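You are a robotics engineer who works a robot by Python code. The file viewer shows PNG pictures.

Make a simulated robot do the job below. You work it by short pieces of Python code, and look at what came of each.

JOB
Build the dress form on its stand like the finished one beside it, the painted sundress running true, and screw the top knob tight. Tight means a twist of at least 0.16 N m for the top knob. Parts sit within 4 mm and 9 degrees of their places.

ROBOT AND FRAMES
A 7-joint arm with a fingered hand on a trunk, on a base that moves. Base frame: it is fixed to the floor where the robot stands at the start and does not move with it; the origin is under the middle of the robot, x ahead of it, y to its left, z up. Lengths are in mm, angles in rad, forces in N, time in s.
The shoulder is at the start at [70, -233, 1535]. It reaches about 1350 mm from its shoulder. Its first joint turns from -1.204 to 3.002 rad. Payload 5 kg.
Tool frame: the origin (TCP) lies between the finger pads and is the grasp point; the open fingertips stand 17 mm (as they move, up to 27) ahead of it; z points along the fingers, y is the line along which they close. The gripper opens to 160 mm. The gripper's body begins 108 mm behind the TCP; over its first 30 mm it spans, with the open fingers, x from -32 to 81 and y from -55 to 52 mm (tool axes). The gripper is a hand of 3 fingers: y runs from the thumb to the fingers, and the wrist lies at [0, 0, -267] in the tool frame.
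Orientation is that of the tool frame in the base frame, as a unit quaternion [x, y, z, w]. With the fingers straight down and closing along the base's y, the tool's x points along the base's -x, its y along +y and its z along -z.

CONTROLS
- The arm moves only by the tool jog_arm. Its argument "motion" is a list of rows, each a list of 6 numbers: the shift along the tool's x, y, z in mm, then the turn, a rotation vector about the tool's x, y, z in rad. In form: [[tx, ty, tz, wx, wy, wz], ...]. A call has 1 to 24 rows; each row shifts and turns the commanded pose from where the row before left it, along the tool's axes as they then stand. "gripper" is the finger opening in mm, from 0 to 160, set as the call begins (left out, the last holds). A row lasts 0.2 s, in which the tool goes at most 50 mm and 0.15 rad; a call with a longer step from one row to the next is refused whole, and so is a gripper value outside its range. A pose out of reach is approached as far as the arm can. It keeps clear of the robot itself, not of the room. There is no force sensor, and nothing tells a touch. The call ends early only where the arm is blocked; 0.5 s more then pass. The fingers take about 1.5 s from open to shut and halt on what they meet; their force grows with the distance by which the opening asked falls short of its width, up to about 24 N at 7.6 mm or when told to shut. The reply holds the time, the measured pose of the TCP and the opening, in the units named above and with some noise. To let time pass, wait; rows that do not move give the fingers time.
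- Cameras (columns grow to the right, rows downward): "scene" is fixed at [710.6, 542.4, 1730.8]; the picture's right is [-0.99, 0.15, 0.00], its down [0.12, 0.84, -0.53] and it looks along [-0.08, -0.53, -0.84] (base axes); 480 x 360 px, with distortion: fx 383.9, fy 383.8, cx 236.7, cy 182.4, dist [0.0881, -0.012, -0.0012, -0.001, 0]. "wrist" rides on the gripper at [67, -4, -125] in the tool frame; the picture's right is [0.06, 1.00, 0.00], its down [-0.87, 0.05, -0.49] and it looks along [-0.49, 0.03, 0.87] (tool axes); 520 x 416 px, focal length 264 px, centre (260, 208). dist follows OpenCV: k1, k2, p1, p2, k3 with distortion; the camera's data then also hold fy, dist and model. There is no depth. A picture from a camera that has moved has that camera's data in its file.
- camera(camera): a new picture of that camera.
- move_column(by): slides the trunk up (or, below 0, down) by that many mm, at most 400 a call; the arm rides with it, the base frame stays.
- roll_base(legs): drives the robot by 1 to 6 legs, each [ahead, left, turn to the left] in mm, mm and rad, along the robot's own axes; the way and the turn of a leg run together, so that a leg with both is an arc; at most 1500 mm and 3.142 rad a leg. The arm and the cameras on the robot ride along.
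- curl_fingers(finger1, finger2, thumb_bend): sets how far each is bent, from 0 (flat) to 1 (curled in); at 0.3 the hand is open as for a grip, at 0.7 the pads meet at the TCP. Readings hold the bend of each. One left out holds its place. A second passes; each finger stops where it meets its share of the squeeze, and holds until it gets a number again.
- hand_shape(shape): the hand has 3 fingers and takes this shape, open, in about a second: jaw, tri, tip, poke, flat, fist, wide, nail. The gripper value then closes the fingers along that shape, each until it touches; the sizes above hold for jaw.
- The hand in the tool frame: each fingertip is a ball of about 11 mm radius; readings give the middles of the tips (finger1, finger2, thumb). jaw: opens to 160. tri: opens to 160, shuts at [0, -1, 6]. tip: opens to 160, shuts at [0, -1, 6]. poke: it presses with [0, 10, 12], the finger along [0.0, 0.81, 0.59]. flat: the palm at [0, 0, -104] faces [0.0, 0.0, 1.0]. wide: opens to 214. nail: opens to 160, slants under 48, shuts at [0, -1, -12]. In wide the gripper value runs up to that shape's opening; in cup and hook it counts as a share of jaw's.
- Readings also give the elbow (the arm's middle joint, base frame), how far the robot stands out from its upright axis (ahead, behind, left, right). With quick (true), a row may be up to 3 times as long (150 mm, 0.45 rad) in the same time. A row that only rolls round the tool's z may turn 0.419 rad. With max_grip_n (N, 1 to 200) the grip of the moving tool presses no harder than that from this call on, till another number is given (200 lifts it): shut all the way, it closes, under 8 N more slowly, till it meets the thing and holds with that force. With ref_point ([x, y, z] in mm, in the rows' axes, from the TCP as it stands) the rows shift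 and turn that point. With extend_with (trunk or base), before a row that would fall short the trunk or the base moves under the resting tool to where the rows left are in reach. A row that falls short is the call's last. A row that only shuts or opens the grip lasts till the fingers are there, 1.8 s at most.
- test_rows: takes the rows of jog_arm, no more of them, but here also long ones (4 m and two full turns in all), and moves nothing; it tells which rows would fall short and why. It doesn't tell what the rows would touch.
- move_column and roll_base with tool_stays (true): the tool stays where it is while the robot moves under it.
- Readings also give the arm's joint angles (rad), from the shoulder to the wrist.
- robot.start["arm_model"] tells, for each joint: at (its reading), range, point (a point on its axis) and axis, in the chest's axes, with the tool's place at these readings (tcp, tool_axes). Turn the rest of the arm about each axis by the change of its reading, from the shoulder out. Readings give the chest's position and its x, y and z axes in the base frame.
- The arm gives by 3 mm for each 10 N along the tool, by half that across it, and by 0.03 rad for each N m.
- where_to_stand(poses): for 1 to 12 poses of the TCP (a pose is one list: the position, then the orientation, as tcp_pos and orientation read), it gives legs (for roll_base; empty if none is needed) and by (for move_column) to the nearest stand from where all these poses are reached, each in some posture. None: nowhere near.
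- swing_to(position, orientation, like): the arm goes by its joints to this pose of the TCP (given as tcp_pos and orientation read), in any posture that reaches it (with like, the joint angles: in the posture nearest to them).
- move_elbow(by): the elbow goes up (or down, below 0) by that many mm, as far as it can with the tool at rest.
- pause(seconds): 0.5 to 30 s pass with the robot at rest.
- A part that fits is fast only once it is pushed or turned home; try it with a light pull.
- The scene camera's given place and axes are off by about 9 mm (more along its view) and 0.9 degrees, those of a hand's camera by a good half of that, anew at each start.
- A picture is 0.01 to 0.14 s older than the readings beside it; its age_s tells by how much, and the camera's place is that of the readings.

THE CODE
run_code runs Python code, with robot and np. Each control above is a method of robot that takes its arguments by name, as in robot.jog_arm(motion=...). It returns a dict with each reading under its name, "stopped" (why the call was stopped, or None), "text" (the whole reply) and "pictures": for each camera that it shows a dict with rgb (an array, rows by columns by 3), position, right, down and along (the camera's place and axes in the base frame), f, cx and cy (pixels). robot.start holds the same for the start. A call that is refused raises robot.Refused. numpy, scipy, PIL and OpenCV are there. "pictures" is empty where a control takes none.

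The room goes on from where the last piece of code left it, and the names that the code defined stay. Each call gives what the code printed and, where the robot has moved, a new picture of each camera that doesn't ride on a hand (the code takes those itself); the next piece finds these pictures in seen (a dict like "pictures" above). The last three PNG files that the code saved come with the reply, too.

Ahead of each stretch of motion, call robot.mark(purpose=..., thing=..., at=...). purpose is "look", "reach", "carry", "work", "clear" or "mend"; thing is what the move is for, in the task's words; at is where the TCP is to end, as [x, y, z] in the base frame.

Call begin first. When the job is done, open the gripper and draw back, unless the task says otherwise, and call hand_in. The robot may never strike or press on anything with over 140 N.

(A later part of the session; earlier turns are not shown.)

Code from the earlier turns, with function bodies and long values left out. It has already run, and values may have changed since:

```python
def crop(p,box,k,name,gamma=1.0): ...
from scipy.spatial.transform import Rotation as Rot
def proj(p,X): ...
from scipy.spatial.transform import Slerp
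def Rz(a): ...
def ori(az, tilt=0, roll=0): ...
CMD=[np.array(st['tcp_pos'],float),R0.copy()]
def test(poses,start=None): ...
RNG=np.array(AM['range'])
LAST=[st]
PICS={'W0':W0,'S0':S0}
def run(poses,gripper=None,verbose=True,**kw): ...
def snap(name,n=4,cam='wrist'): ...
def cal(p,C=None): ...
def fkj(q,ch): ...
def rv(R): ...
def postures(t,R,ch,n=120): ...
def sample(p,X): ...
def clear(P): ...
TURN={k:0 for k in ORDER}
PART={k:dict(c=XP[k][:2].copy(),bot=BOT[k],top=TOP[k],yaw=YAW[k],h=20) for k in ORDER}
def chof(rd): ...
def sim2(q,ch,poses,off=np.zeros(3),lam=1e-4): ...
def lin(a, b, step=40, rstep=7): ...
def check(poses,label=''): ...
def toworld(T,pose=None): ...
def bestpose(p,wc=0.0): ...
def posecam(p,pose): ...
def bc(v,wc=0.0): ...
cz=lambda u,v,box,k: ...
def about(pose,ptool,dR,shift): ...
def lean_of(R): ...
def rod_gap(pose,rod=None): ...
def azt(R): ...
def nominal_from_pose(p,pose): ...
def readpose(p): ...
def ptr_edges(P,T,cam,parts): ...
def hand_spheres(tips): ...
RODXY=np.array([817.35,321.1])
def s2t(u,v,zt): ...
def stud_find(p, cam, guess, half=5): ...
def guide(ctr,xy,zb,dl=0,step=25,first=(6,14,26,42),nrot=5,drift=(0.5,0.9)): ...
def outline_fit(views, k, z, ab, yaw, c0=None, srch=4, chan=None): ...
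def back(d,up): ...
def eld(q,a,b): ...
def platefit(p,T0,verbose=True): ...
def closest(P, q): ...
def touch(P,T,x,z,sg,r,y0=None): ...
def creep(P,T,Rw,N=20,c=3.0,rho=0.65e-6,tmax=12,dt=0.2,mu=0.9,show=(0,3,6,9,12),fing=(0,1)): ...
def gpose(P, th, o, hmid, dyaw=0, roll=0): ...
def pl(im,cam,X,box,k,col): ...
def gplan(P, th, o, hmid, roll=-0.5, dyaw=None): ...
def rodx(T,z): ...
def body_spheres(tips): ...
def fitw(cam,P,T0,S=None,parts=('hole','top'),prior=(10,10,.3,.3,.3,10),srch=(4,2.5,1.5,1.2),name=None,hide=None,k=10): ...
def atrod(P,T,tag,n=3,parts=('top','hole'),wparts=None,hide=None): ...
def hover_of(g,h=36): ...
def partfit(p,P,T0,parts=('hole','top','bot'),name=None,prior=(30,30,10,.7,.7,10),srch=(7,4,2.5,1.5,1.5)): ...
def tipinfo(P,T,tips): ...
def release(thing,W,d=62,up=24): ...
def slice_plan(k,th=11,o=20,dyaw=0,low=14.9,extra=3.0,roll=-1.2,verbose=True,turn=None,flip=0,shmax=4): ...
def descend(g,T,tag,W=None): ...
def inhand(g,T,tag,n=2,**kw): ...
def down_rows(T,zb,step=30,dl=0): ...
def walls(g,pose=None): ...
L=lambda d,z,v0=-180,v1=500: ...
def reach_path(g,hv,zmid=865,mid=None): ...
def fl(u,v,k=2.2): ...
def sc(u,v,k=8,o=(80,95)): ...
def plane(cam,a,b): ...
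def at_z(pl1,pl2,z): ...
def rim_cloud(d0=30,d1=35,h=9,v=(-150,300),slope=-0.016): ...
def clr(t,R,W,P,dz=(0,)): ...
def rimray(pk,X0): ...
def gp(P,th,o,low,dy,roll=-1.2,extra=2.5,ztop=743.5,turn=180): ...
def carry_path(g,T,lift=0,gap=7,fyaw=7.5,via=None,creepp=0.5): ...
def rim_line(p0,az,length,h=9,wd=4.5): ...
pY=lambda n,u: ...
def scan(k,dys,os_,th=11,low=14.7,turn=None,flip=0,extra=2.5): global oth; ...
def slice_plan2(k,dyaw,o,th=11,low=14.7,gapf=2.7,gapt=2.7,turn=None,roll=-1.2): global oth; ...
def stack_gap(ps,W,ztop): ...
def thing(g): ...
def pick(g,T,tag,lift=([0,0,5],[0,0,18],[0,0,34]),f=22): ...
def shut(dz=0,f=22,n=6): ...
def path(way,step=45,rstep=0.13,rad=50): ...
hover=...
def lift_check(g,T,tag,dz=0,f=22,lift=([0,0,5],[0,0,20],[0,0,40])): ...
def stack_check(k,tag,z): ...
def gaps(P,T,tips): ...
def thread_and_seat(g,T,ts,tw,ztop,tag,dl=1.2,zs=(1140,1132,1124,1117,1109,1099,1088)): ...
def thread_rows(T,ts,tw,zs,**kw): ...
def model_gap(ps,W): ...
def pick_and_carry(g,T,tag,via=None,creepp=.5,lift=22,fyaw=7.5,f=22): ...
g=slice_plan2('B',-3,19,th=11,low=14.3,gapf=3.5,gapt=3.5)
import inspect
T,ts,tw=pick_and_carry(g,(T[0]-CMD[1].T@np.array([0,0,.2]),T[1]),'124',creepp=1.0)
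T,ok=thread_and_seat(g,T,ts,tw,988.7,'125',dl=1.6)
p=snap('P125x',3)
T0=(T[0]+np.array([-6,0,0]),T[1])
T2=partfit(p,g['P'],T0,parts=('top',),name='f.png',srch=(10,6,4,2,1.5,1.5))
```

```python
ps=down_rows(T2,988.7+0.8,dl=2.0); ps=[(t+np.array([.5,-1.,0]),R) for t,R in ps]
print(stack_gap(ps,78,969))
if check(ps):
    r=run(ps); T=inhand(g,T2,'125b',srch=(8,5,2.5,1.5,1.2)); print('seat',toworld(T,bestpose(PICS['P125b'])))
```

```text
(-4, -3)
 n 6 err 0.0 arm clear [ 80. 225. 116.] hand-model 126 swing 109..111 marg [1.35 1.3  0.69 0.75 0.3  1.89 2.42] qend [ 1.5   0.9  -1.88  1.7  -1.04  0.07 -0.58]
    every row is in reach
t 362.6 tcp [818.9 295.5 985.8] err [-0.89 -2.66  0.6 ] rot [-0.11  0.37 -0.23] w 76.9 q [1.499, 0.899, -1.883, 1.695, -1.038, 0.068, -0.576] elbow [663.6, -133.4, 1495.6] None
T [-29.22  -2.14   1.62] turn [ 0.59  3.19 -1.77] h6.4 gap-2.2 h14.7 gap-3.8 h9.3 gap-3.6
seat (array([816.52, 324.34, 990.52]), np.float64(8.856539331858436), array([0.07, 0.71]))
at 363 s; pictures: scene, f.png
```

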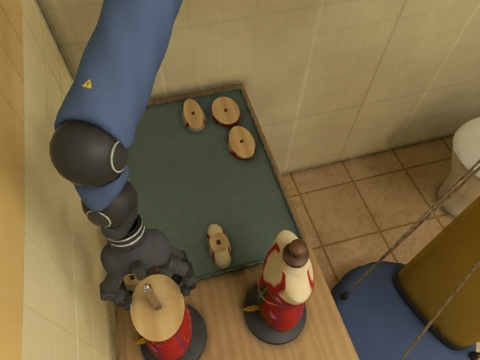

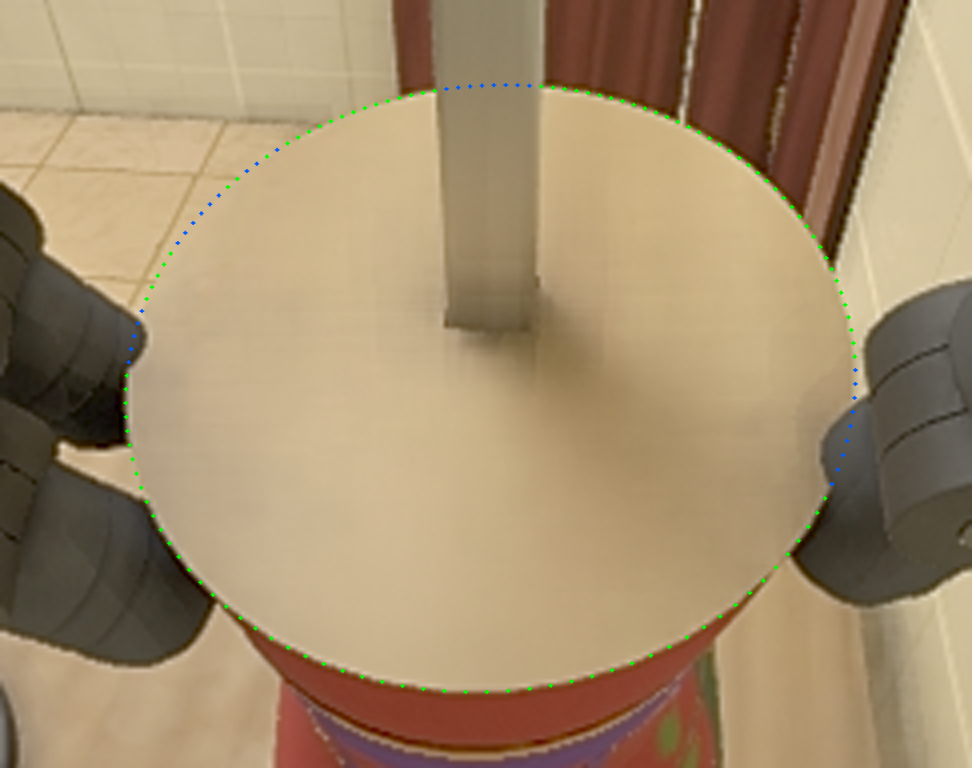

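```python
r=release(thing(g),108); stack_check('B','126',988.7)
print(azt(CMD[1]),CMD[0])
for k in 'DGCMN':
    P=PART[k]; print(k,{a:(np.round(v,1) if np.size(v)<8 else np.shape(v)) for a,v in P.items() if not callable(v) and not isinstance(v,(str,dict))},TURN.get(k))
```

```text
t 365.5 tcp [ 830.   234.5 1008.4] err [-0.62 -2.61 -0.8 ] rot [-0.19  0.28 -0.23] w 109.2 q [1.529, 0.993, -1.876, 1.709, -1.077, 0.099, -0.651] elbow [635.4, -179.4, 1508.9] None
stack B (array([819.38, 314.69, 991.06]), np.float64(9.13353618280902), array([ 1.05, -3.9 ]))
(np.float64(100.05913080895009), np.float64(13.654704762947514)) [ 830.62  237.11 1009.2 ]
D {'c': array([ 586.7, -384.7]), 'bot': array([62.3, 49.9]), 'top': array([64.9, 47.3]), 'yaw': np.float64(7.8), 'h': np.int64(20)} 0
G {'c': array([ 553.9, -240.6]), 'bot': array([64.9, 47.3]), 'top': array([68.5, 40.3]), 'yaw': np.float64(6.8), 'h': np.int64(20)} 0
C {'c': array([ 699.4, -386. ]), 'bot': array([68.5, 40.3]), 'top': array([69. , 31.6]), 'yaw': np.float64(7.5), 'h': np.int64(20)} 0
M {'c': array([677.1, 104.4]), 'bot': array([69. , 31.6]), 'top': array([28, 27]), 'yaw': np.int64(7), 'h': np.int64(20)} 0
N {'c': array([913. , 166.2]), 'bot': array([28, 27]), 'top': array([22, 22]), 'yaw': np.int64(7), 'h': np.int64(20)} 0
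at 366 s; pictures: scene, a.png
```

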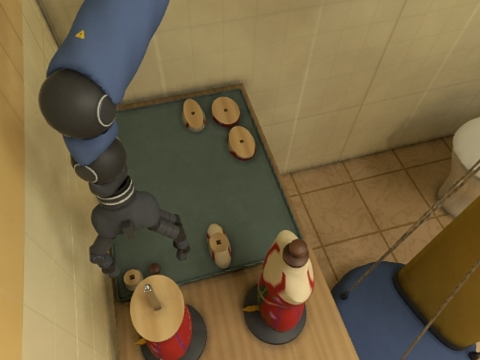

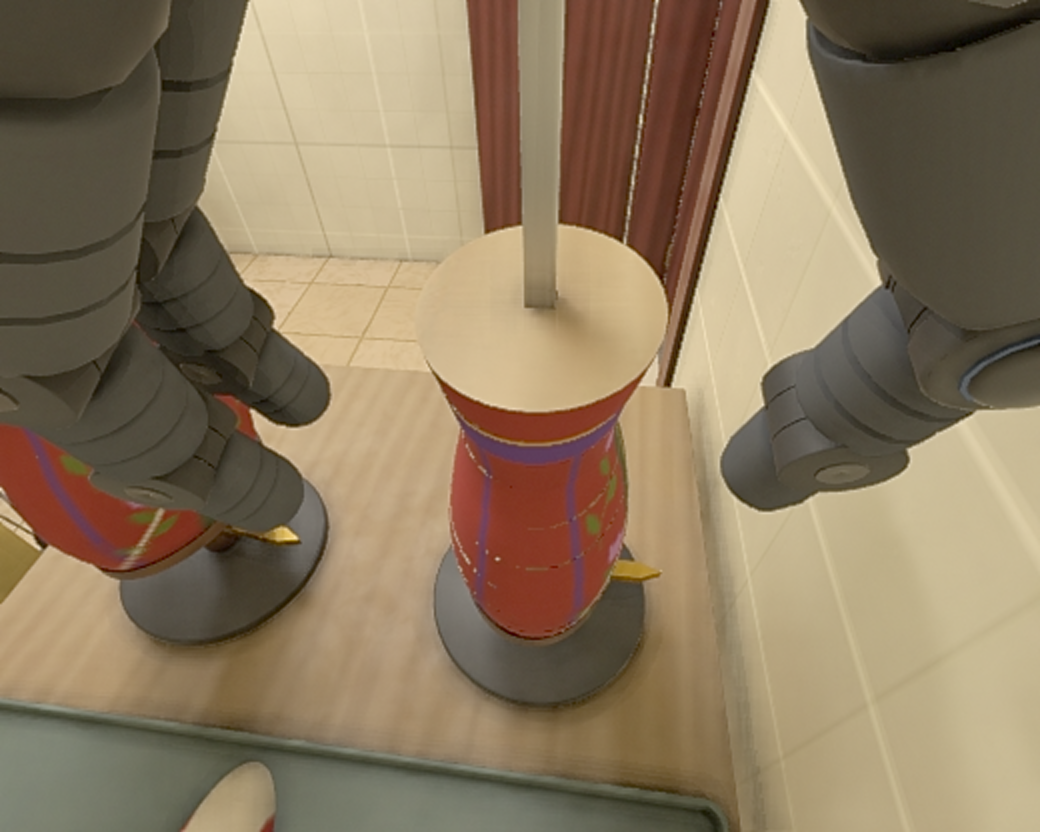

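```python
def simq(poses,q=None,start=None):
    qn=np.array(LAST[0]['joint angles']) if q is None else np.array(q); ch=chof(LAST[0]); off=fkj(np.array(LAST[0]['joint angles']),ch)[0]-CMD[0]
    Q,E=sim2(qn,ch,poses,off); return Q,E
for az in (97,7,187):
  for lean in (0,5):
    for z in (1146,):
        ps=lin((CMD[0],CMD[1]),(np.array([817,300,z+10.]),ori(az,lean)))+lin((np.array([817,300,z+10.]),ori(az,lean)),(np.array([817,321.,z]),ori(az,lean)))
        Q,E=simq(ps); m=np.minimum(Q-RNG[:,0],RNG[:,1]-Q).min(0)
        print(az,lean,z,'err %.1f'%E[:,0].max(),'clear',E[:,1:4].min(0).round(),'swing',E[-1,4].round(),'marg',m,'q',Q[-1]); print('    ',test(ps)['text'].split('\n')[0][:200])
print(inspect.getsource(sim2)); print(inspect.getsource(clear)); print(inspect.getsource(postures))
```

```text
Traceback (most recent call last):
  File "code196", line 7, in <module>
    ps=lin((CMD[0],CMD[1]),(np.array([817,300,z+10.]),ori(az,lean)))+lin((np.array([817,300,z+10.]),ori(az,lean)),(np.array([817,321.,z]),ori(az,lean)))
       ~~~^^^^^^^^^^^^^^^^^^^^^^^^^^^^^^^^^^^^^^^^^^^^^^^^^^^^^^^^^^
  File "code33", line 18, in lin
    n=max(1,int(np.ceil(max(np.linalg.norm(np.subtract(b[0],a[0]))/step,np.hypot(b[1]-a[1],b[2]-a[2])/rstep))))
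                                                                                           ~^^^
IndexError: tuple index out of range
at 366 s; pictures: none, as the robot has not moved
```

```python
def lerp(a,b,step=40,rs=.13):
    n=max(1,int(np.ceil(max(np.linalg.norm(b[0]-a[0])/step,np.linalg.norm(rv(b[1]@a[1].T))/rs)))); sl=Slerp([0,1],Rot.from_matrix([a[1],b[1]]))
    return [(a[0]+(b[0]-a[0])*s,sl(s).as_matrix()) for s in np.arange(1,n+1)/n]
for az in (97,7,187):
  for lean in (0,5):
    for z in (1146,):
        m1=(np.array([817,300,z+10.]),ori(az,lean)); ps=lerp((CMD[0],CMD[1]),m1)+lerp(m1,(np.array([817,321.,z]),ori(az,lean)))
        Q,E=simq(ps); m=np.minimum(Q-RNG[:,0],RNG[:,1]-Q).min(0)
        print(az,lean,z,'err %.1f'%E[:,0].max(),'clear',E[:,1:4].min(0).round(),'swing',E[-1,4].round(),'marg',m,'q',Q[-1]); print('    ',test(ps)['text'].split('\n')[0][:200])
print(RNG)
```

```text
97 0 1146 err 0.0 clear [ 82. 265. 182.] swing 110.0 marg [1.23 1.19 0.7  0.71 0.06 1.93 2.42] q [ 1.72  0.79 -1.84  1.79 -1.39  0.07 -0.32]
     every row is in reach
97 5 1146 err 0.0 clear [ 82. 266. 184.] swing 108.0 marg [1.25 1.24 0.7  0.69 0.13 1.92 2.41] q [ 1.71  0.84 -1.82  1.8  -1.33  0.08 -0.35]
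     every row is in reach
7 0 1146 err 0.0 clear [ 83. 260. 175.] swing 108.0 marg [1.27 1.2  0.71 0.69 0.02 1.93 1.76] q [ 1.68  0.8  -1.78  1.78 -1.43  0.04  1.25]
     every row is in reach
7 5 1146 err 0.0 clear [ 84. 257. 175.] swing 105.0 marg [1.31 1.22 0.71 0.64 0.02 1.93 1.72] q [ 1.64  0.82 -1.72  1.84 -1.44 -0.07  1.28]
     every row is in reach
187 0 1146 err 0.0 clear [ 73. 266. 175.] swing 116.0 marg [1.13 1.17 0.57 0.7  0.16 1.87 1.12] q [ 1.82  0.77 -1.99  1.8  -1.3   0.12 -1.87]
     every row is in reach
187 5 1146 err 0.0 clear [ 63. 268. 175.] swing 117.0 marg [1.14 1.14 0.57 0.76 0.13 1.79 1.07] q [ 1.81  0.74 -2.    1.73 -1.32  0.22 -1.91]
     every row is in reach
[[-1.15  2.97]
 [-0.4   2.57]
 [-2.57  2.57]
 [ 0.03  2.51]
 [-1.47  1.47]
 [-2.01  2.01]
 [-3.    3.  ]]
at 366 s; pictures: scene
```

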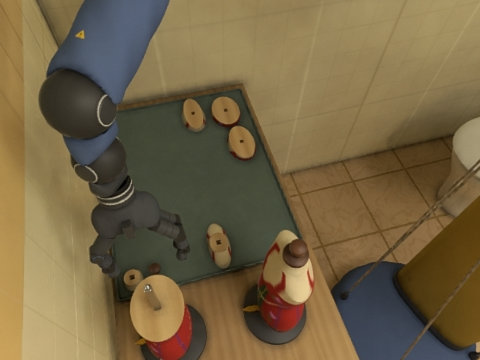

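```python
for th in (4,):
    scan('D',(0,-4,4),(0,4,8),th=th,low=14.3)
p=cal(snap('S127',3,'scene')); crop(p,(160,75,280,175),8,'s.png')
```

```text
0 0 az 98 W 100 own [2.5 2.7 2.4] other [91.7 64.5  1.8] rim [ 7.6  8.1 88.4] wall 373 r0.18
0 4 az 98 W 101 own [3.4 2.5 2.8] other [95.5 68.2  1.1] rim [ 7.3  7.9 84.4] wall 372 r0.18
0 8 az 98 W 102 own [4.6 2.5 3.4] other [99.4 71.9  0.4] rim [ 7.   7.5 80.4] wall 372 r0.20
-4 0 az 102 W 101 own [2.5 3.5 2.8] other [95.4 68.9  2.1] rim [ 8.3  6.9 92.8] wall 372 r0.18
-4 4 az 102 W 100 own [2.7 2.5 2.4] other [98.9 72.1  1.8] rim [ 9.   7.5 88.8] wall 373 r0.19
-4 8 az 102 W 101 own [3.9 2.5 3. ] other [102.7  75.8   0.9] rim [ 8.8  7.4 84.8] wall 372 r0.22
4 0 az 94 W 101 own [3.  2.5 2.6] other [88.2 60.3  1.2] rim [ 6.5  9.  84. ] wall 373 r0.18
4 4 az 94 W 102 own [4.2 2.5 3.2] other [92.1 64.1  0.6] rim [ 5.8  8.3 79.9] wall 373 r0.18
4 8 az 94 W 103 own [5.4 2.5 3.9] other [96.  67.9  0.2] rim [ 5.3  7.9 75.9] wall 372 r0.20
at 366 s; pictures: s.png
```

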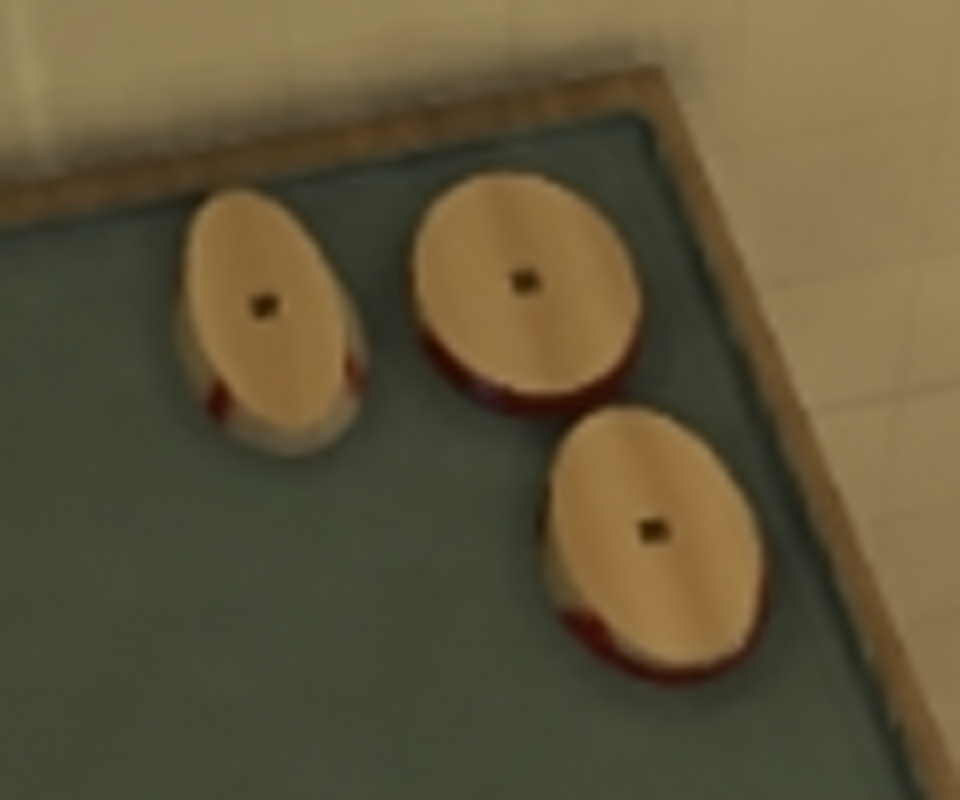

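```python
scan('D',(-8,-12,-16,-20),(-4,0,3),th=4,low=14.3)
scan('D',(8,12,16),(0,3,8),th=4,low=14.3)
```

```text
-8 -4 az 106 W 103 own [2.5 5.4 3.9] other [95.6 70.3  3.3] rim [  8.3   5.1 101.4] wall 372 r0.19
-8 0 az 106 W 102 own [2.5 4.2 3.2] other [99.  73.3  2.7] rim [ 9.2  5.9 97.3] wall 372 r0.19
-8 3 az 106 W 101 own [2.5 3.3 2.7] other [101.5  75.6   2.4] rim [10.   6.6 94.2] wall 372 r0.20
-12 -4 az 110 W 105 own [2.5 6.1 4.3] other [99.3 74.8  4.6] rim [  9.3   4.1 105.9] wall 373 r0.20
-12 0 az 110 W 104 own [2.5 4.9 3.6] other [102.6  77.8   3.7] rim [ 10.4   5.1 101.8] wall 373 r0.20
-12 3 az 110 W 103 own [2.5 4.  3.1] other [105.   80.    3.2] rim [11.3  5.9 98.7] wall 373 r0.22
-16 -4 az 114 W 106 own [2.5 6.8 4.7] other [102.9  79.4   6.3] rim [ 10.5   3.4 110.5] wall 374 r0.22
-16 0 az 114 W 105 own [2.5 5.6 4. ] other [106.1  82.3   5.1] rim [ 11.7   4.5 106.4] wall 373 r0.21
-16 3 az 114 W 104 own [2.5 4.7 3.5] other [108.5  84.4   4.3] rim [ 12.7   5.5 103.3] wall 373 r0.24
-20 -4 az 118 W 108 own [2.5 7.5 5.1] other [106.4  84.    8.4] rim [ 11.8   3.  115.1] wall 375 r0.24
-20 0 az 118 W 107 own [2.5 6.3 4.4] other [109.6  86.8   6.8] rim [ 13.3   4.2 111. ] wall 374 r0.22
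-20 3 az 118 W 106 own [2.5 5.4 3.8] other [111.9  88.8   5.8] rim [ 14.4   5.3 107.9] wall 374 r0.25
8 0 az 90 W 102 own [3.8 2.5 3. ] other [84.6 56.2  0.8] rim [ 5.3  9.8 79.5] wall 373 r0.19
8 3 az 90 W 103 own [4.7 2.5 3.5] other [87.6 59.1  0.5] rim [ 4.7  9.2 76.4] wall 373 r0.17
8 8 az 90 W 104 own [6.1 2.5 4.3] other [92.4 63.9  0.4] rim [ 3.9  8.4 71.4] wall 373 r0.22
12 0 az 86 W 103 own [4.5 2.5 3.4] other [80.9 52.   0.7] rim [ 4.4 10.9 74.9] wall 373 r0.20
12 3 az 86 W 104 own [5.4 2.5 3.9] other [83.8 54.9  0.7] rim [ 3.7 10.1 71.9] wall 374 r0.20
12 8 az 86 W 105 own [6.9 2.5 4.7] other [88.7 59.8  0.9] rim [ 2.7  9.1 66.8] wall 374 r0.24
16 0 az 82 W 105 own [5.2 2.5 3.8] other [77.  47.8  1. ] rim [ 3.8 12.1 70.4] wall 374 r0.21
16 3 az 82 W 106 own [6.1 2.5 4.3] other [80.  50.7  1.1] rim [ 2.9 11.2 67.3] wall 374 r0.22
16 8 az 82 W 107 own [7.6 2.5 5.1] other [84.9 55.6  1.7] rim [ 1.7 10.  62.2] wall 375 r0.26
at 366 s; pictures: none, as the robot has not moved
```

```python
g=slice_plan2('D',-14,0,th=5,low=15.7,gapf=2.7,gapt=3.4); walls(g); print(g['T'][0],creep(g['P'],g['T'],g['R'],N=20,c=.4))
hv=hover_of(g,34); print(hv); walls(g,(hv,g['R']))
ps=reach_path(g,hv,zmid=930); check(ps); print('model',model_gap(ps,110))
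for t,R in ps: print(t.round(),np.round(azt(R),1))
```

```text
D az 112 W 103.6 sh 0.4 own [2.7 5.6 3.2] other 5.6 rim [11.3  5.1] wall 496.8 [103.9  79.6   6.1] h15.9 gap2.7 h18.5 gap5.6 h15.5 gap3.4 [-9.59  2.57]
   right wall 46 far wall 375 tip centres to far wall [520. 527. 401.] right [116. 145. 162.]
[-0.33  0.35  1.89] t0 x0.0 z0.0 pitch0.0 roll0.0 yaw0.0 r0.21 | t3 x0.0 z-0.2 pitch0.0 roll-0.0 yaw-0.2 r0.20 | t6 x0.0 z-0.4 pitch0.0 roll-0.1 yaw-0.3 r0.20 | t9 x0.0 z-0.5 pitch0.0 roll-0.1 yaw-0.4 r0.20 | t12 x0.1 z-0.7 pitch0.0 roll-0.2 yaw-0.6 r0.20
[ 587.23 -385.    779.34]
   right wall 46 far wall 375 tip centres to far wall [520. 527. 401.] right [116. 145. 162.]
 n 17 err 0.0 arm clear [ 65. 262. 179.] hand-model 142 swing 111..148 marg [1.44 0.9  0.29 0.67 0.4  1.86 1.36] qend [ 1.24  1.6  -2.27  1.5  -0.56  0.15 -1.63]
    every row is in reach
model 146
[ 823.  217. 1004.] [100.4  13.5]
[807. 176. 994.] [101.2  13.3]
[791. 135. 983.] [102.   13.1]
[775.  95. 973.] [102.8  12.9]
[759.  54. 963.] [103.5  12.7]
[743.  13. 952.] [104.3  12.4]
[727. -28. 941.] [105.1  12.2]
[711. -68. 929.] [105.9  12. ]
[ 696. -108.  916.] [106.6  11.1]
[ 680. -148.  903.] [107.3  10.2]
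[ 664. -188.  888.] [108.    9.2]
[ 649. -227.  874.] [108.7   8.2]
[ 633. -267.  859.] [109.4   7.3]
[ 618. -307.  845.] [110.1   6.3]
[ 603. -345.  828.] [111.1   5.1]
[ 590. -377.  799.] [111.6   5.1]
[ 587. -385.  779.] [111.8   5.1]
at 366 s; pictures: scene
```

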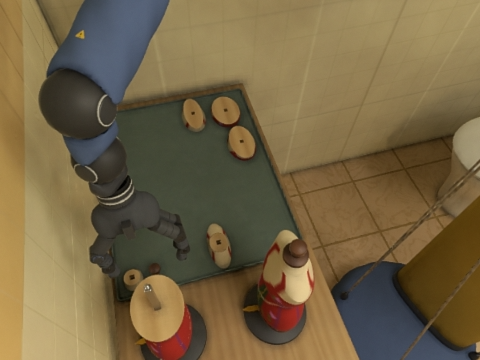

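```python
robot.mark(purpose='reach',thing=thing(g),at=[float(v) for v in g['t']])
T=hover(g,ps,'127',g['W'])
```

```text
t 370.0 tcp [ 585.8 -385.3  782.4] err [-1.43 -0.3   3.06] rot [-0.26  0.18  0.11] w 102.3 q [1.15, 1.614, -2.159, 1.531, -0.59, 0.126, -1.63] elbow [364.3, -411.2, 1505.5] None
(array([ 587.45, -384.39,  741.15]), np.float64(7.554758405653915), array([-0.43, -0.91])) [ 586.69 -384.7 ] 7.8
at 370 s; pictures: scene, f.png, w.png
```

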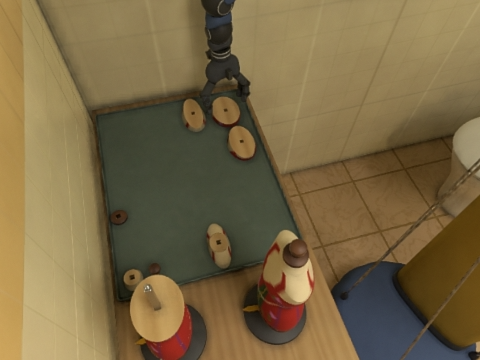

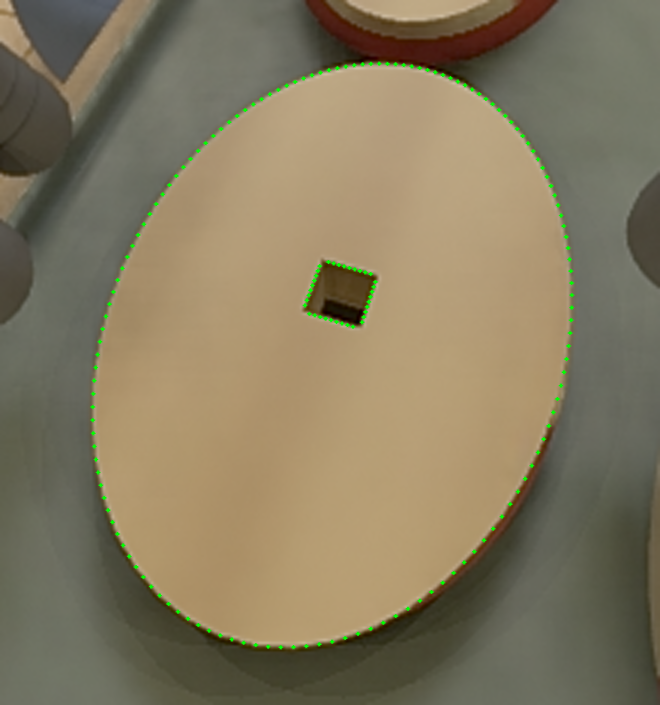

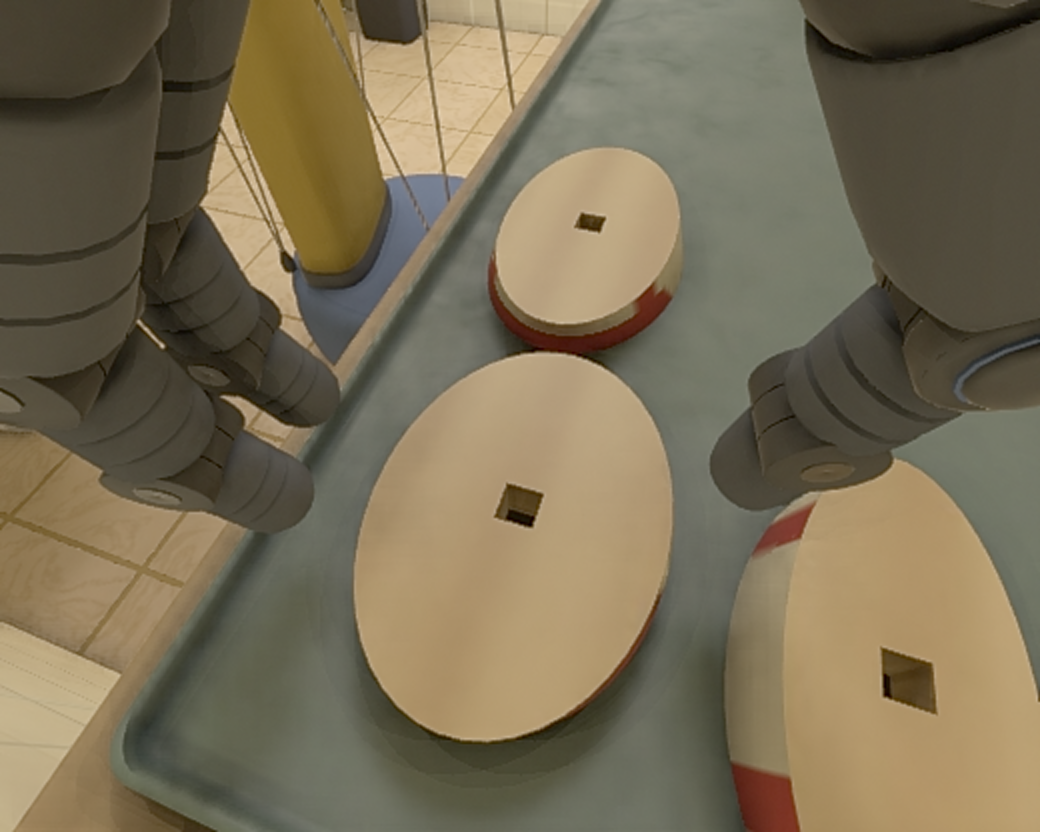

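```python
print(LAST[0]['fingertips'])
T,ts,tw=pick_and_carry(g,(T[0]-CMD[1].T@np.array([0,0,.2]),T[1]),'128',creepp=0.0)
```

```text
[[14.8, 62.2, 6.2], [-14.6, 62.1, 5.8], [-0.4, -63.1, 4.7]]
t 371.8 tcp [ 587.  -386.9  745.1] err [-1.   -2.2   1.81] rot [-0.27  0.2  -0.21] w 102.3 q [1.089, 1.545, -2.194, 1.471, -0.492, 0.154, -1.581] elbow [394.1, -396.6, 1486.5] None
dT [-0.66 -0.54  0.02] [ 0.41 -0.58 -0.1 ] h16.3 gap2.7 h18.9 gap5.3 h15.4 gap2.1
[0.26 0.81 0.02]
t 373.6 tcp [ 585.3 -386.6  745.8] err [-2.7  -1.9   2.51] rot [-0.27  0.19 -0.05] w 89.7 q [1.089, 1.545, -2.194, 1.473, -0.492, 0.152, -1.583] elbow [394.2, -396.6, 1488.1] None
[[14.9, 56.3, 6.2], [-15.2, 53.3, 5.6], [0.7, -57.8, 4.6]]
T [-1.   -0.87  1.98] turn [ 0.34 -0.59 -0.48] h16.1 gap-2.4 h19.0 gap-2.4 h15.7 gap-3.6
carry n 22 rod gap 105.0 model gap 100.0 hand-wall 43 end [111.    4.7]
model 153
 n 22 err 0.0 arm clear [ 65. 298. 262.] hand-model 140 swing 102..151 marg [1.3  0.91 0.38 0.5  0.   1.85 1.39] qend [ 1.64  0.82 -1.71  1.75 -1.43  0.1  -0.62]
    every row is in reach
t 379.2 tcp [ 815.7  321.2 1145.1] err [-0.02  0.16 -0.9 ] rot [-0.03  0.25 -0.21] w 89.5 q [1.831, 0.785, -2.026, 1.784, -1.223, 0.187, -0.565] elbow [673.7, -75.3, 1630.5] None
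T [-1.31 -1.18  2.85] | cmd (array([ 816.2 ,  322.87, 1143.23]), np.float64(7.604189565586044), array([0.37, 0.12])) | read [ 816.54  322.46 1142.37] 7.5 [0.54 0.16]
scene [ 817.21  322.77 1142.39] yaw 8.1 117 0.1 off rod: scene [-0.14  1.67] read [-0.81  1.36]
[-9.48  1.02] h15.7 gap-4.1 h19.4 gap-2.2 h16.9 gap-3.6
at 379 s; pictures: scene, f.png, s.png
```

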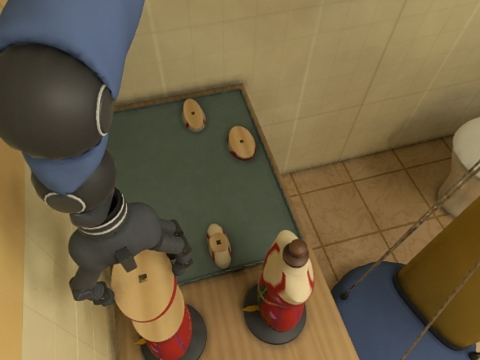

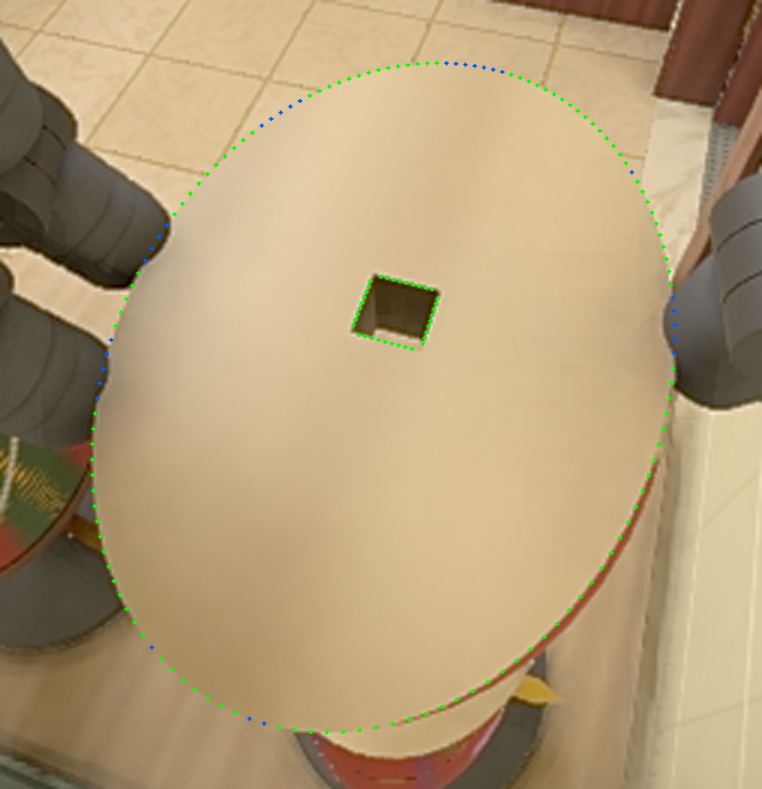

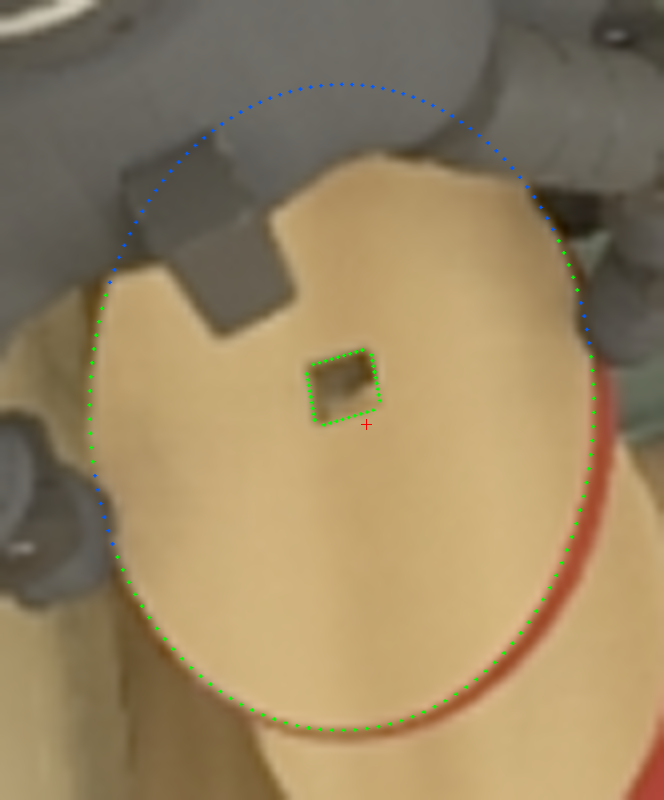

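```python
robot.mark(purpose='carry',thing=thing(g),at=[817.,321.,1013.])
r=run(thread_rows(T,ts,tw,(1138,1130,1123.5)))
g['parts']=('top',)
T,ts,tw=atrod(g['P'],T,'129',n=3,parts=('top',),wparts=('top',))
```

```text
t 381.0 tcp [ 816.6  319.1 1125.7] err [ 0.68 -0.79 -1.42] rot [-0.15  0.21 -0.03] w 89.4 q [1.806, 0.787, -2.03, 1.784, -1.206, 0.157, -0.567] elbow [676.8, -79.7, 1619.0] None
T [-1.37 -1.17  2.74] | cmd (array([ 816.4 ,  321.76, 1124.47]), np.float64(7.721601783757772), array([0.01, 0.01])) | read [ 816.77  321.39 1123.4 ] 7.7 [0.15 0.12]
scene [ 817.    320.82 1123.41] yaw 8.6 79 0.07 off rod: scene [-0.35 -0.28] read [-0.58  0.29]
at 381 s; pictures: scene, f.png, s.png
```

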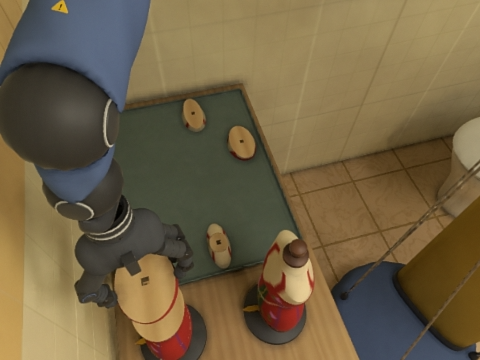

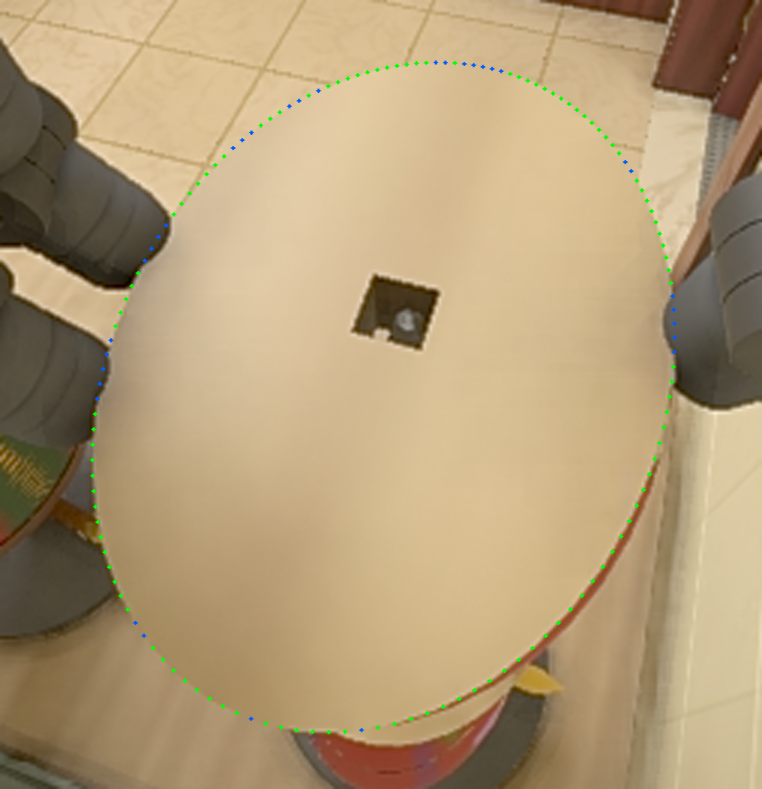

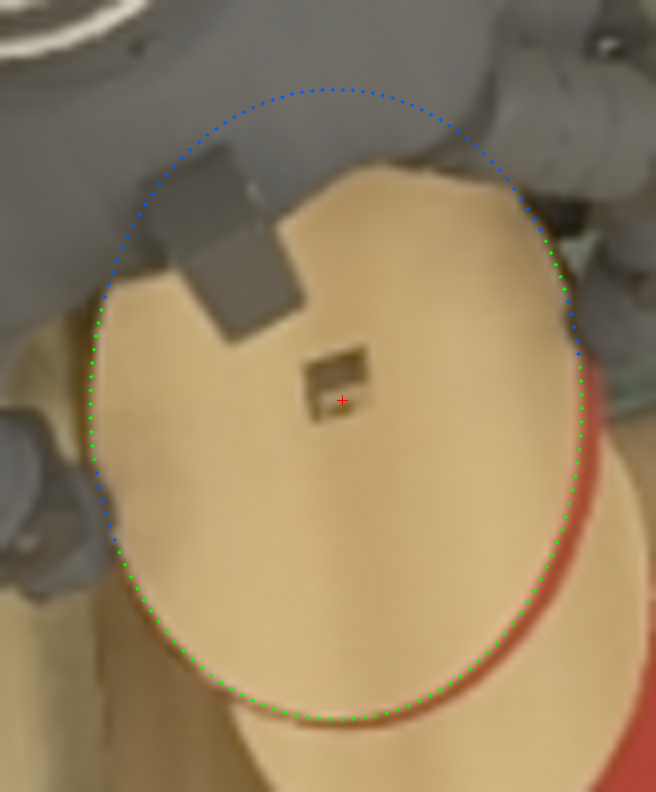

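```python
T,ok=thread_and_seat(g,T,ts,tw,1008.5+3.3,'130',dl=0,zs=(1120,1115,1108,1099,1088)); print(ok)
```

```text
t 382.3 tcp [ 815.5  323.  1091.8] err [-0.73  2.55  0.07] rot [-0.09  0.31  0.36] w 89.4 q [1.77, 0.777, -2.051, 1.766, -1.162, 0.133, -0.576] elbow [683.5, -72.7, 1603.0] None
T [-1.53 -1.38  2.78] turn [ 0.11 -0.96 -0.91] h15.9 gap-3.8 h18.9 gap-3.1 h16.7 gap-3.8
on rod: read [-0.8   3.63] scene [0.23 2.61]
 n 5 err 0.0 arm clear [ 85. 222. 129.] hand-model 122 swing 118..119 marg [1.21 1.16 0.49 0.75 0.32 1.89 2.4 ] qend [ 1.67  0.76 -2.08  1.72 -1.08  0.07 -0.6 ]
    every row is in reach
t 383.7 tcp [ 817.   321.9 1017. ] err [0.66 1.26 1.72] rot [-0.09  0.31  0.2 ] w 89.4 q [1.682, 0.754, -2.082, 1.716, -1.08, 0.079, -0.6] elbow [689.5, -57.8, 1560.3] None
T [-1.52 -1.39  2.9 ] turn [ 0.18 -1.12 -1.05] h16.1 gap-3.7 h19.1 gap-3.1 h16.7 gap-3.8
seat (array([ 817.59,  323.66, 1013.98]), np.float64(7.873945268115456), array([ 0.07, -0.56]))
True
at 384 s; pictures: scene, f.png
```

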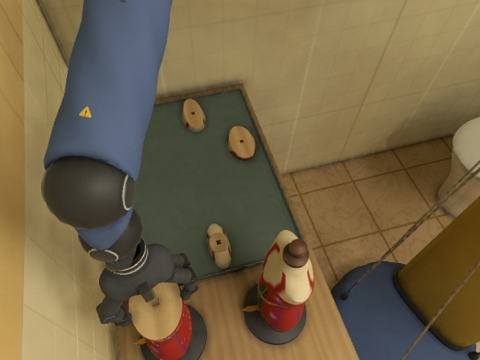

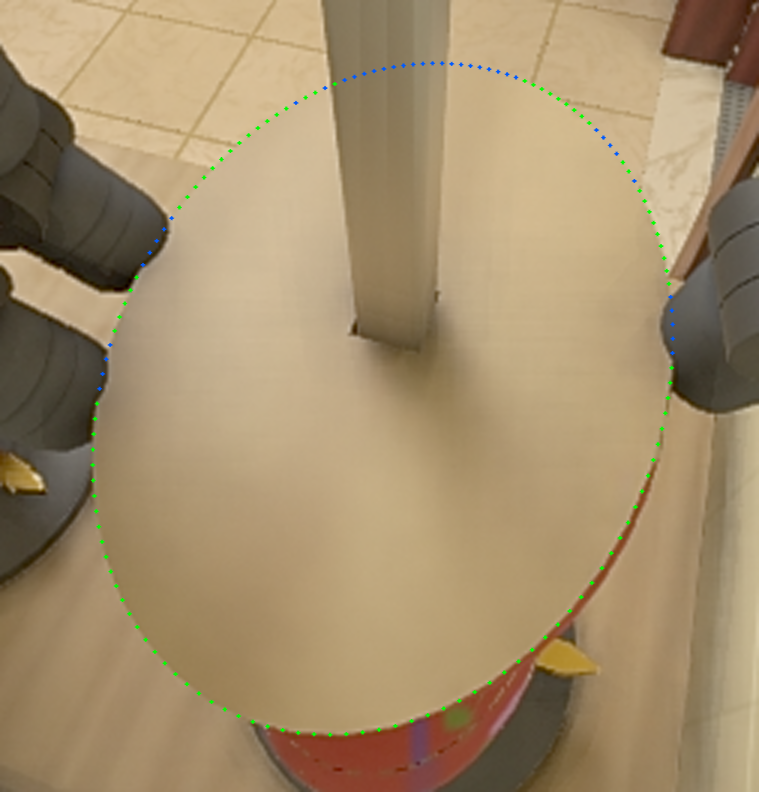

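```python
a=CMD[0].copy(); R=CMD[1]; b=back(75,42)
robot.mark(purpose='clear',thing=thing(g),at=[float(v) for v in b])
u=(b-a)*[1,1,0]
r=run([(a+[0,0,-2.5],R),(a+[0,0,-1.5],R),(a+u*.12+[0,0,12],R),(a+u*.55+[0,0,32],R),(b,R)],gripper=114,max_grip_n=200)
stack_check('D','131',1008.5)
s=cal(snap('S131',4,'scene')); crop(s,(110,255,210,360),8,'s.png')
```

```text
t 385.2 tcp [ 841.5  249.1 1057.5] err [-1.39 -1.4   0.22] rot [-0.09  0.31  0.2 ] w 111.7 q [1.758, 0.859, -2.103, 1.723, -1.126, 0.126, -0.7] elbow [666.1, -117.7, 1587.8] None
stack D (array([ 817.33,  324.36, 1009.4 ]), np.float64(8.098039212563162), array([ 0.16, -0.6 ]))
at 385 s; pictures: scene, a.png, s.png
```

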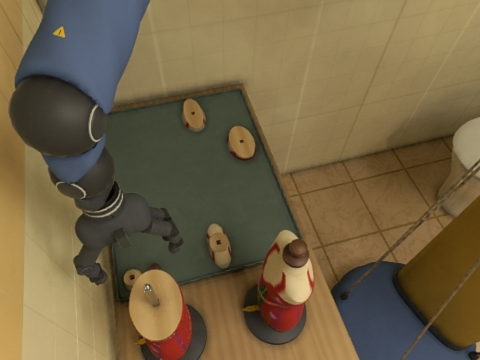

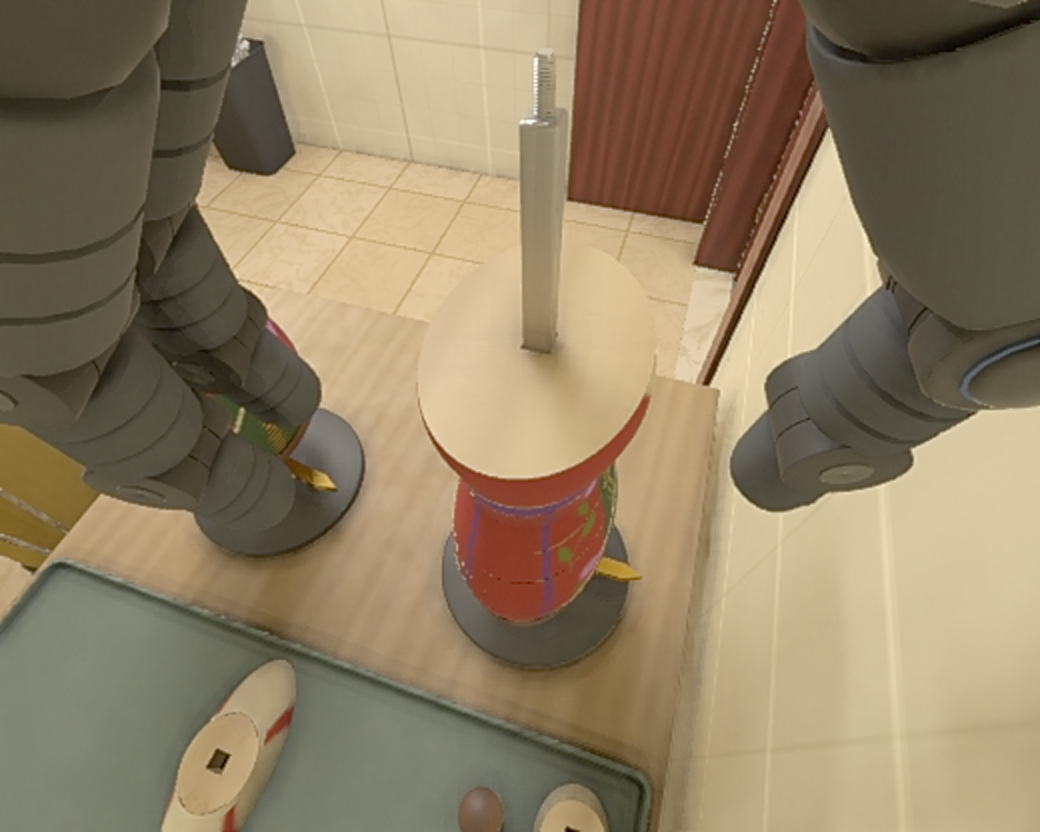

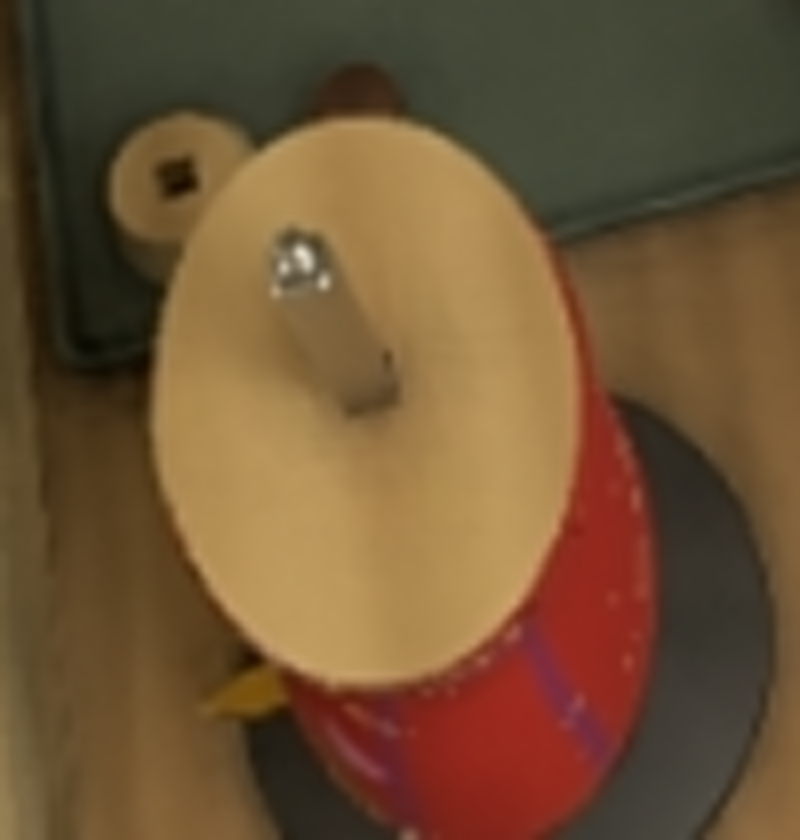

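```python
t,R,m,e=fitw(s,PART['D'],(np.r_[RODXY,1008.5],Rz(7.5)),None,('top',),name='s.png'); print(t,t[:2]-RODXY,np.degrees(np.arctan2(R[1,0],R[0,0])),m,e)
p=snap('P131z',10)
cam=posecam(p,bestpose(p)); print(proj(cam,np.array([[*RODXY,1115.4],[*RODXY,1100.3]])))
uv=proj(cam,np.array([[*RODXY,1107.]]))[0]
im=p['rgb'][int(uv[1])-35:int(uv[1])+35,int(uv[0])-25:int(uv[0])+25][::-1,::-1]
from PIL import Image
Image.fromarray(np.clip(im,0,255).astype(np.uint8)).resize((700,980),Image.BICUBIC).save('a.png')
old=[k for k in PICS if k.startswith('S')]; print(old)
```

```text
[ 817.39  323.78 1008.59] [0.04 2.68] 5.778627102054726 144 0.11
[[249.36 386.8 ]
 [249.82 355.34]]
['S0', 'S1', 'S2', 'S3', 'S4', 'S6', 'S8', 'S16', 'S19', 'S21', 'S27', 'S28', 'S29', 'S30', 'S34', 'S44', 'S50', 'S56', 'S61', 'S62', 'S63', 'S64', 'S65', 'S71', 'S82', 'S84', 'S95', 'S101', 'S102', 'S107', 'S111c', 'S112', 'S113a', 'S116c', 'S117a', 'S120c', 'S121a', 'S124c', 'S125a', 'S127', 'S128c', 'S129', 'S130a', 'S131']
at 385 s; pictures: s.png, a.png
```

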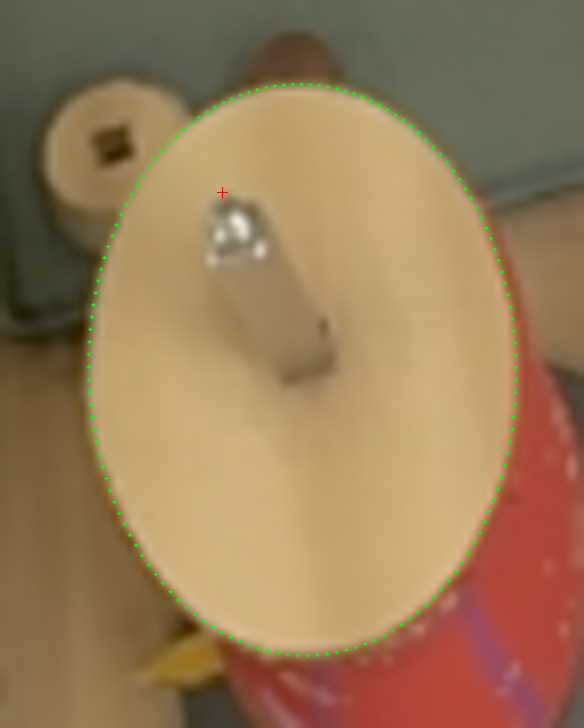

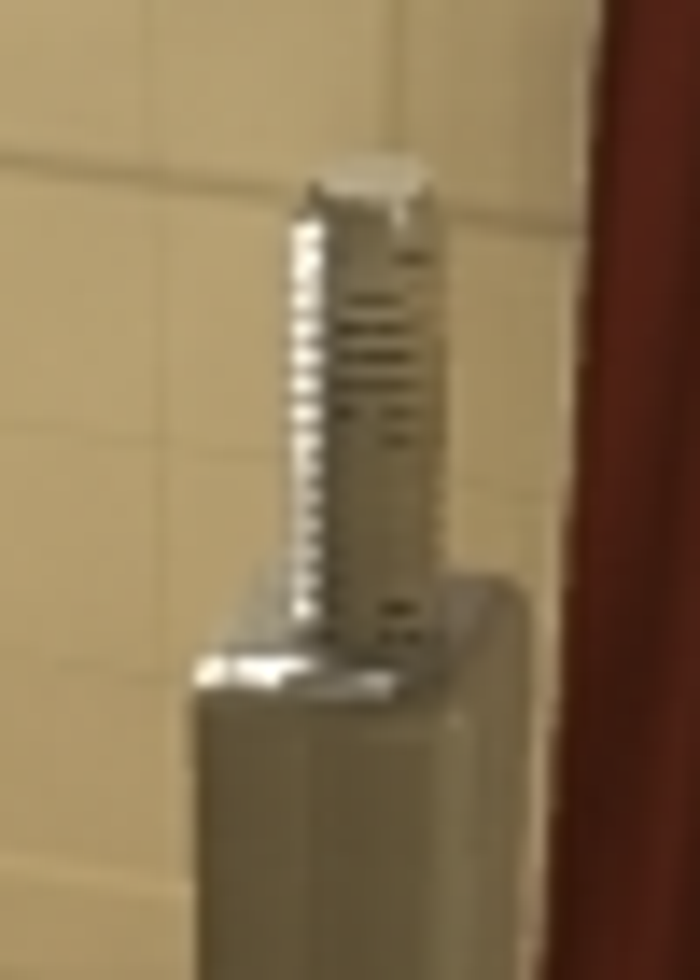

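```python
box=(125,270,215,360); ims=[]
for k in ('S0','S112','S127','S131'):
    a=np.clip(PICS[k]['rgb'],0,255)[box[1]:box[3],box[0]:box[2]]; a=(a/255)**.7*255
    im=np.array(Image.fromarray(a.astype(np.uint8)).resize((540,540),Image.BICUBIC)); im[::60,:,:]=im[::60,:,:]//2+100; im[:,::60,:]=im[:,::60,:]//2+100; ims.append(im)
Image.fromarray(np.vstack([np.hstack(ims[:2]),np.hstack(ims[2:])])).save('a.png')
def foot(k):
    p=cal(PICS[k]); img=p['rgb'].mean(2); th=np.radians(np.arange(120,262,4.)); pts=[]
    for a in th:
        u=np.array([np.cos(a),np.sin(a),0]); rr=np.arange(60,100,.2); v=sample(p,np.r_[RODXY,724.]+rr[:,None]*u); v=v[:,0]-v[:,2]
        d=np.convolve(v,np.r_[np.ones(8),-np.ones(8)],'same'); d[:8]=d[-8:]=0; i=d.argmax(); pts.append((np.degrees(a),rr[i],d[i]))
    return np.array(pts)
f0=foot('S0'); f1=foot('S112'); f2=foot('S127'); f3=foot('S131'); print(np.c_[f0[:,:2],f1[:,1]-f0[:,1],f2[:,1]-f0[:,1],f3[:,1]-f0[:,1]].round(1))
```

```text
[[120.   68.2  -6.6  -2.8  -2.6]
 [124.   65.4   5.4   7.4  -2.6]
 [128.   78.2   0.    0.    0. ]
 [132.   80.6   0.2   1.8   2. ]
 [136.   80.6   0.2   2.2   1.6]
 [140.   80.2  -0.2   2.6   2.2]
 [144.   80.4   0.    1.8   1.8]
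 [148.   80.4  -0.4   1.4   1.6]
 [152.   80.   -0.4   2.    1.8]
 [156.   80.   -0.2   2.2   2.2]
 [160.   80.6   0.2   0.4   0.4]
 [164.   79.8   0.    0.2   2. ]
 [168.   81.   -1.8   0.4   0.4]
 [172.   80.8   0.    0.2   0.2]
 [176.   80.8   0.    0.    0.2]
 [180.   79.4  -0.2   0.    0. ]
 [184.   80.    0.    0.    0. ]
 [188.   80.4  -1.6  -1.2  -1.6]
 [192.   80.2   0.   -0.2  -0.2]
 [196.   79.8   0.   -0.4  -0.2]
 [200.   80.    0.2  -0.6  -0.6]
 [204.   79.8   0.   -1.2  -0.8]
 [208.   80.    0.2  -1.4  -1.6]
 [212.   80.4   0.   -2.2  -2.2]
 [216.   79.8   0.4  -1.4  -1.8]
 [220.   80.4   0.   -2.   -2.4]
 [224.   80.2  -0.2  -2.2  -2. ]
 [228.   80.4  -0.4  -2.   -2. ]
 [232.   81.    0.6  -2.   -2.2]
 [236.   81.2   0.4  -2.   -2. ]
 [240.   80.6   2.2  -0.8  -0.2]
 [244.   80.4 -18.8 -18.8   6.6]
 [248.   81.2 -15.2 -12.8 -13. ]
 [252.   80.4  -7.6 -17.6  -8.6]
 [256.   81.8  -2.2  -4.8   5.8]
 [260.   81.8   2.8  10.2  -4.8]]
at 385 s; pictures: a.png
```

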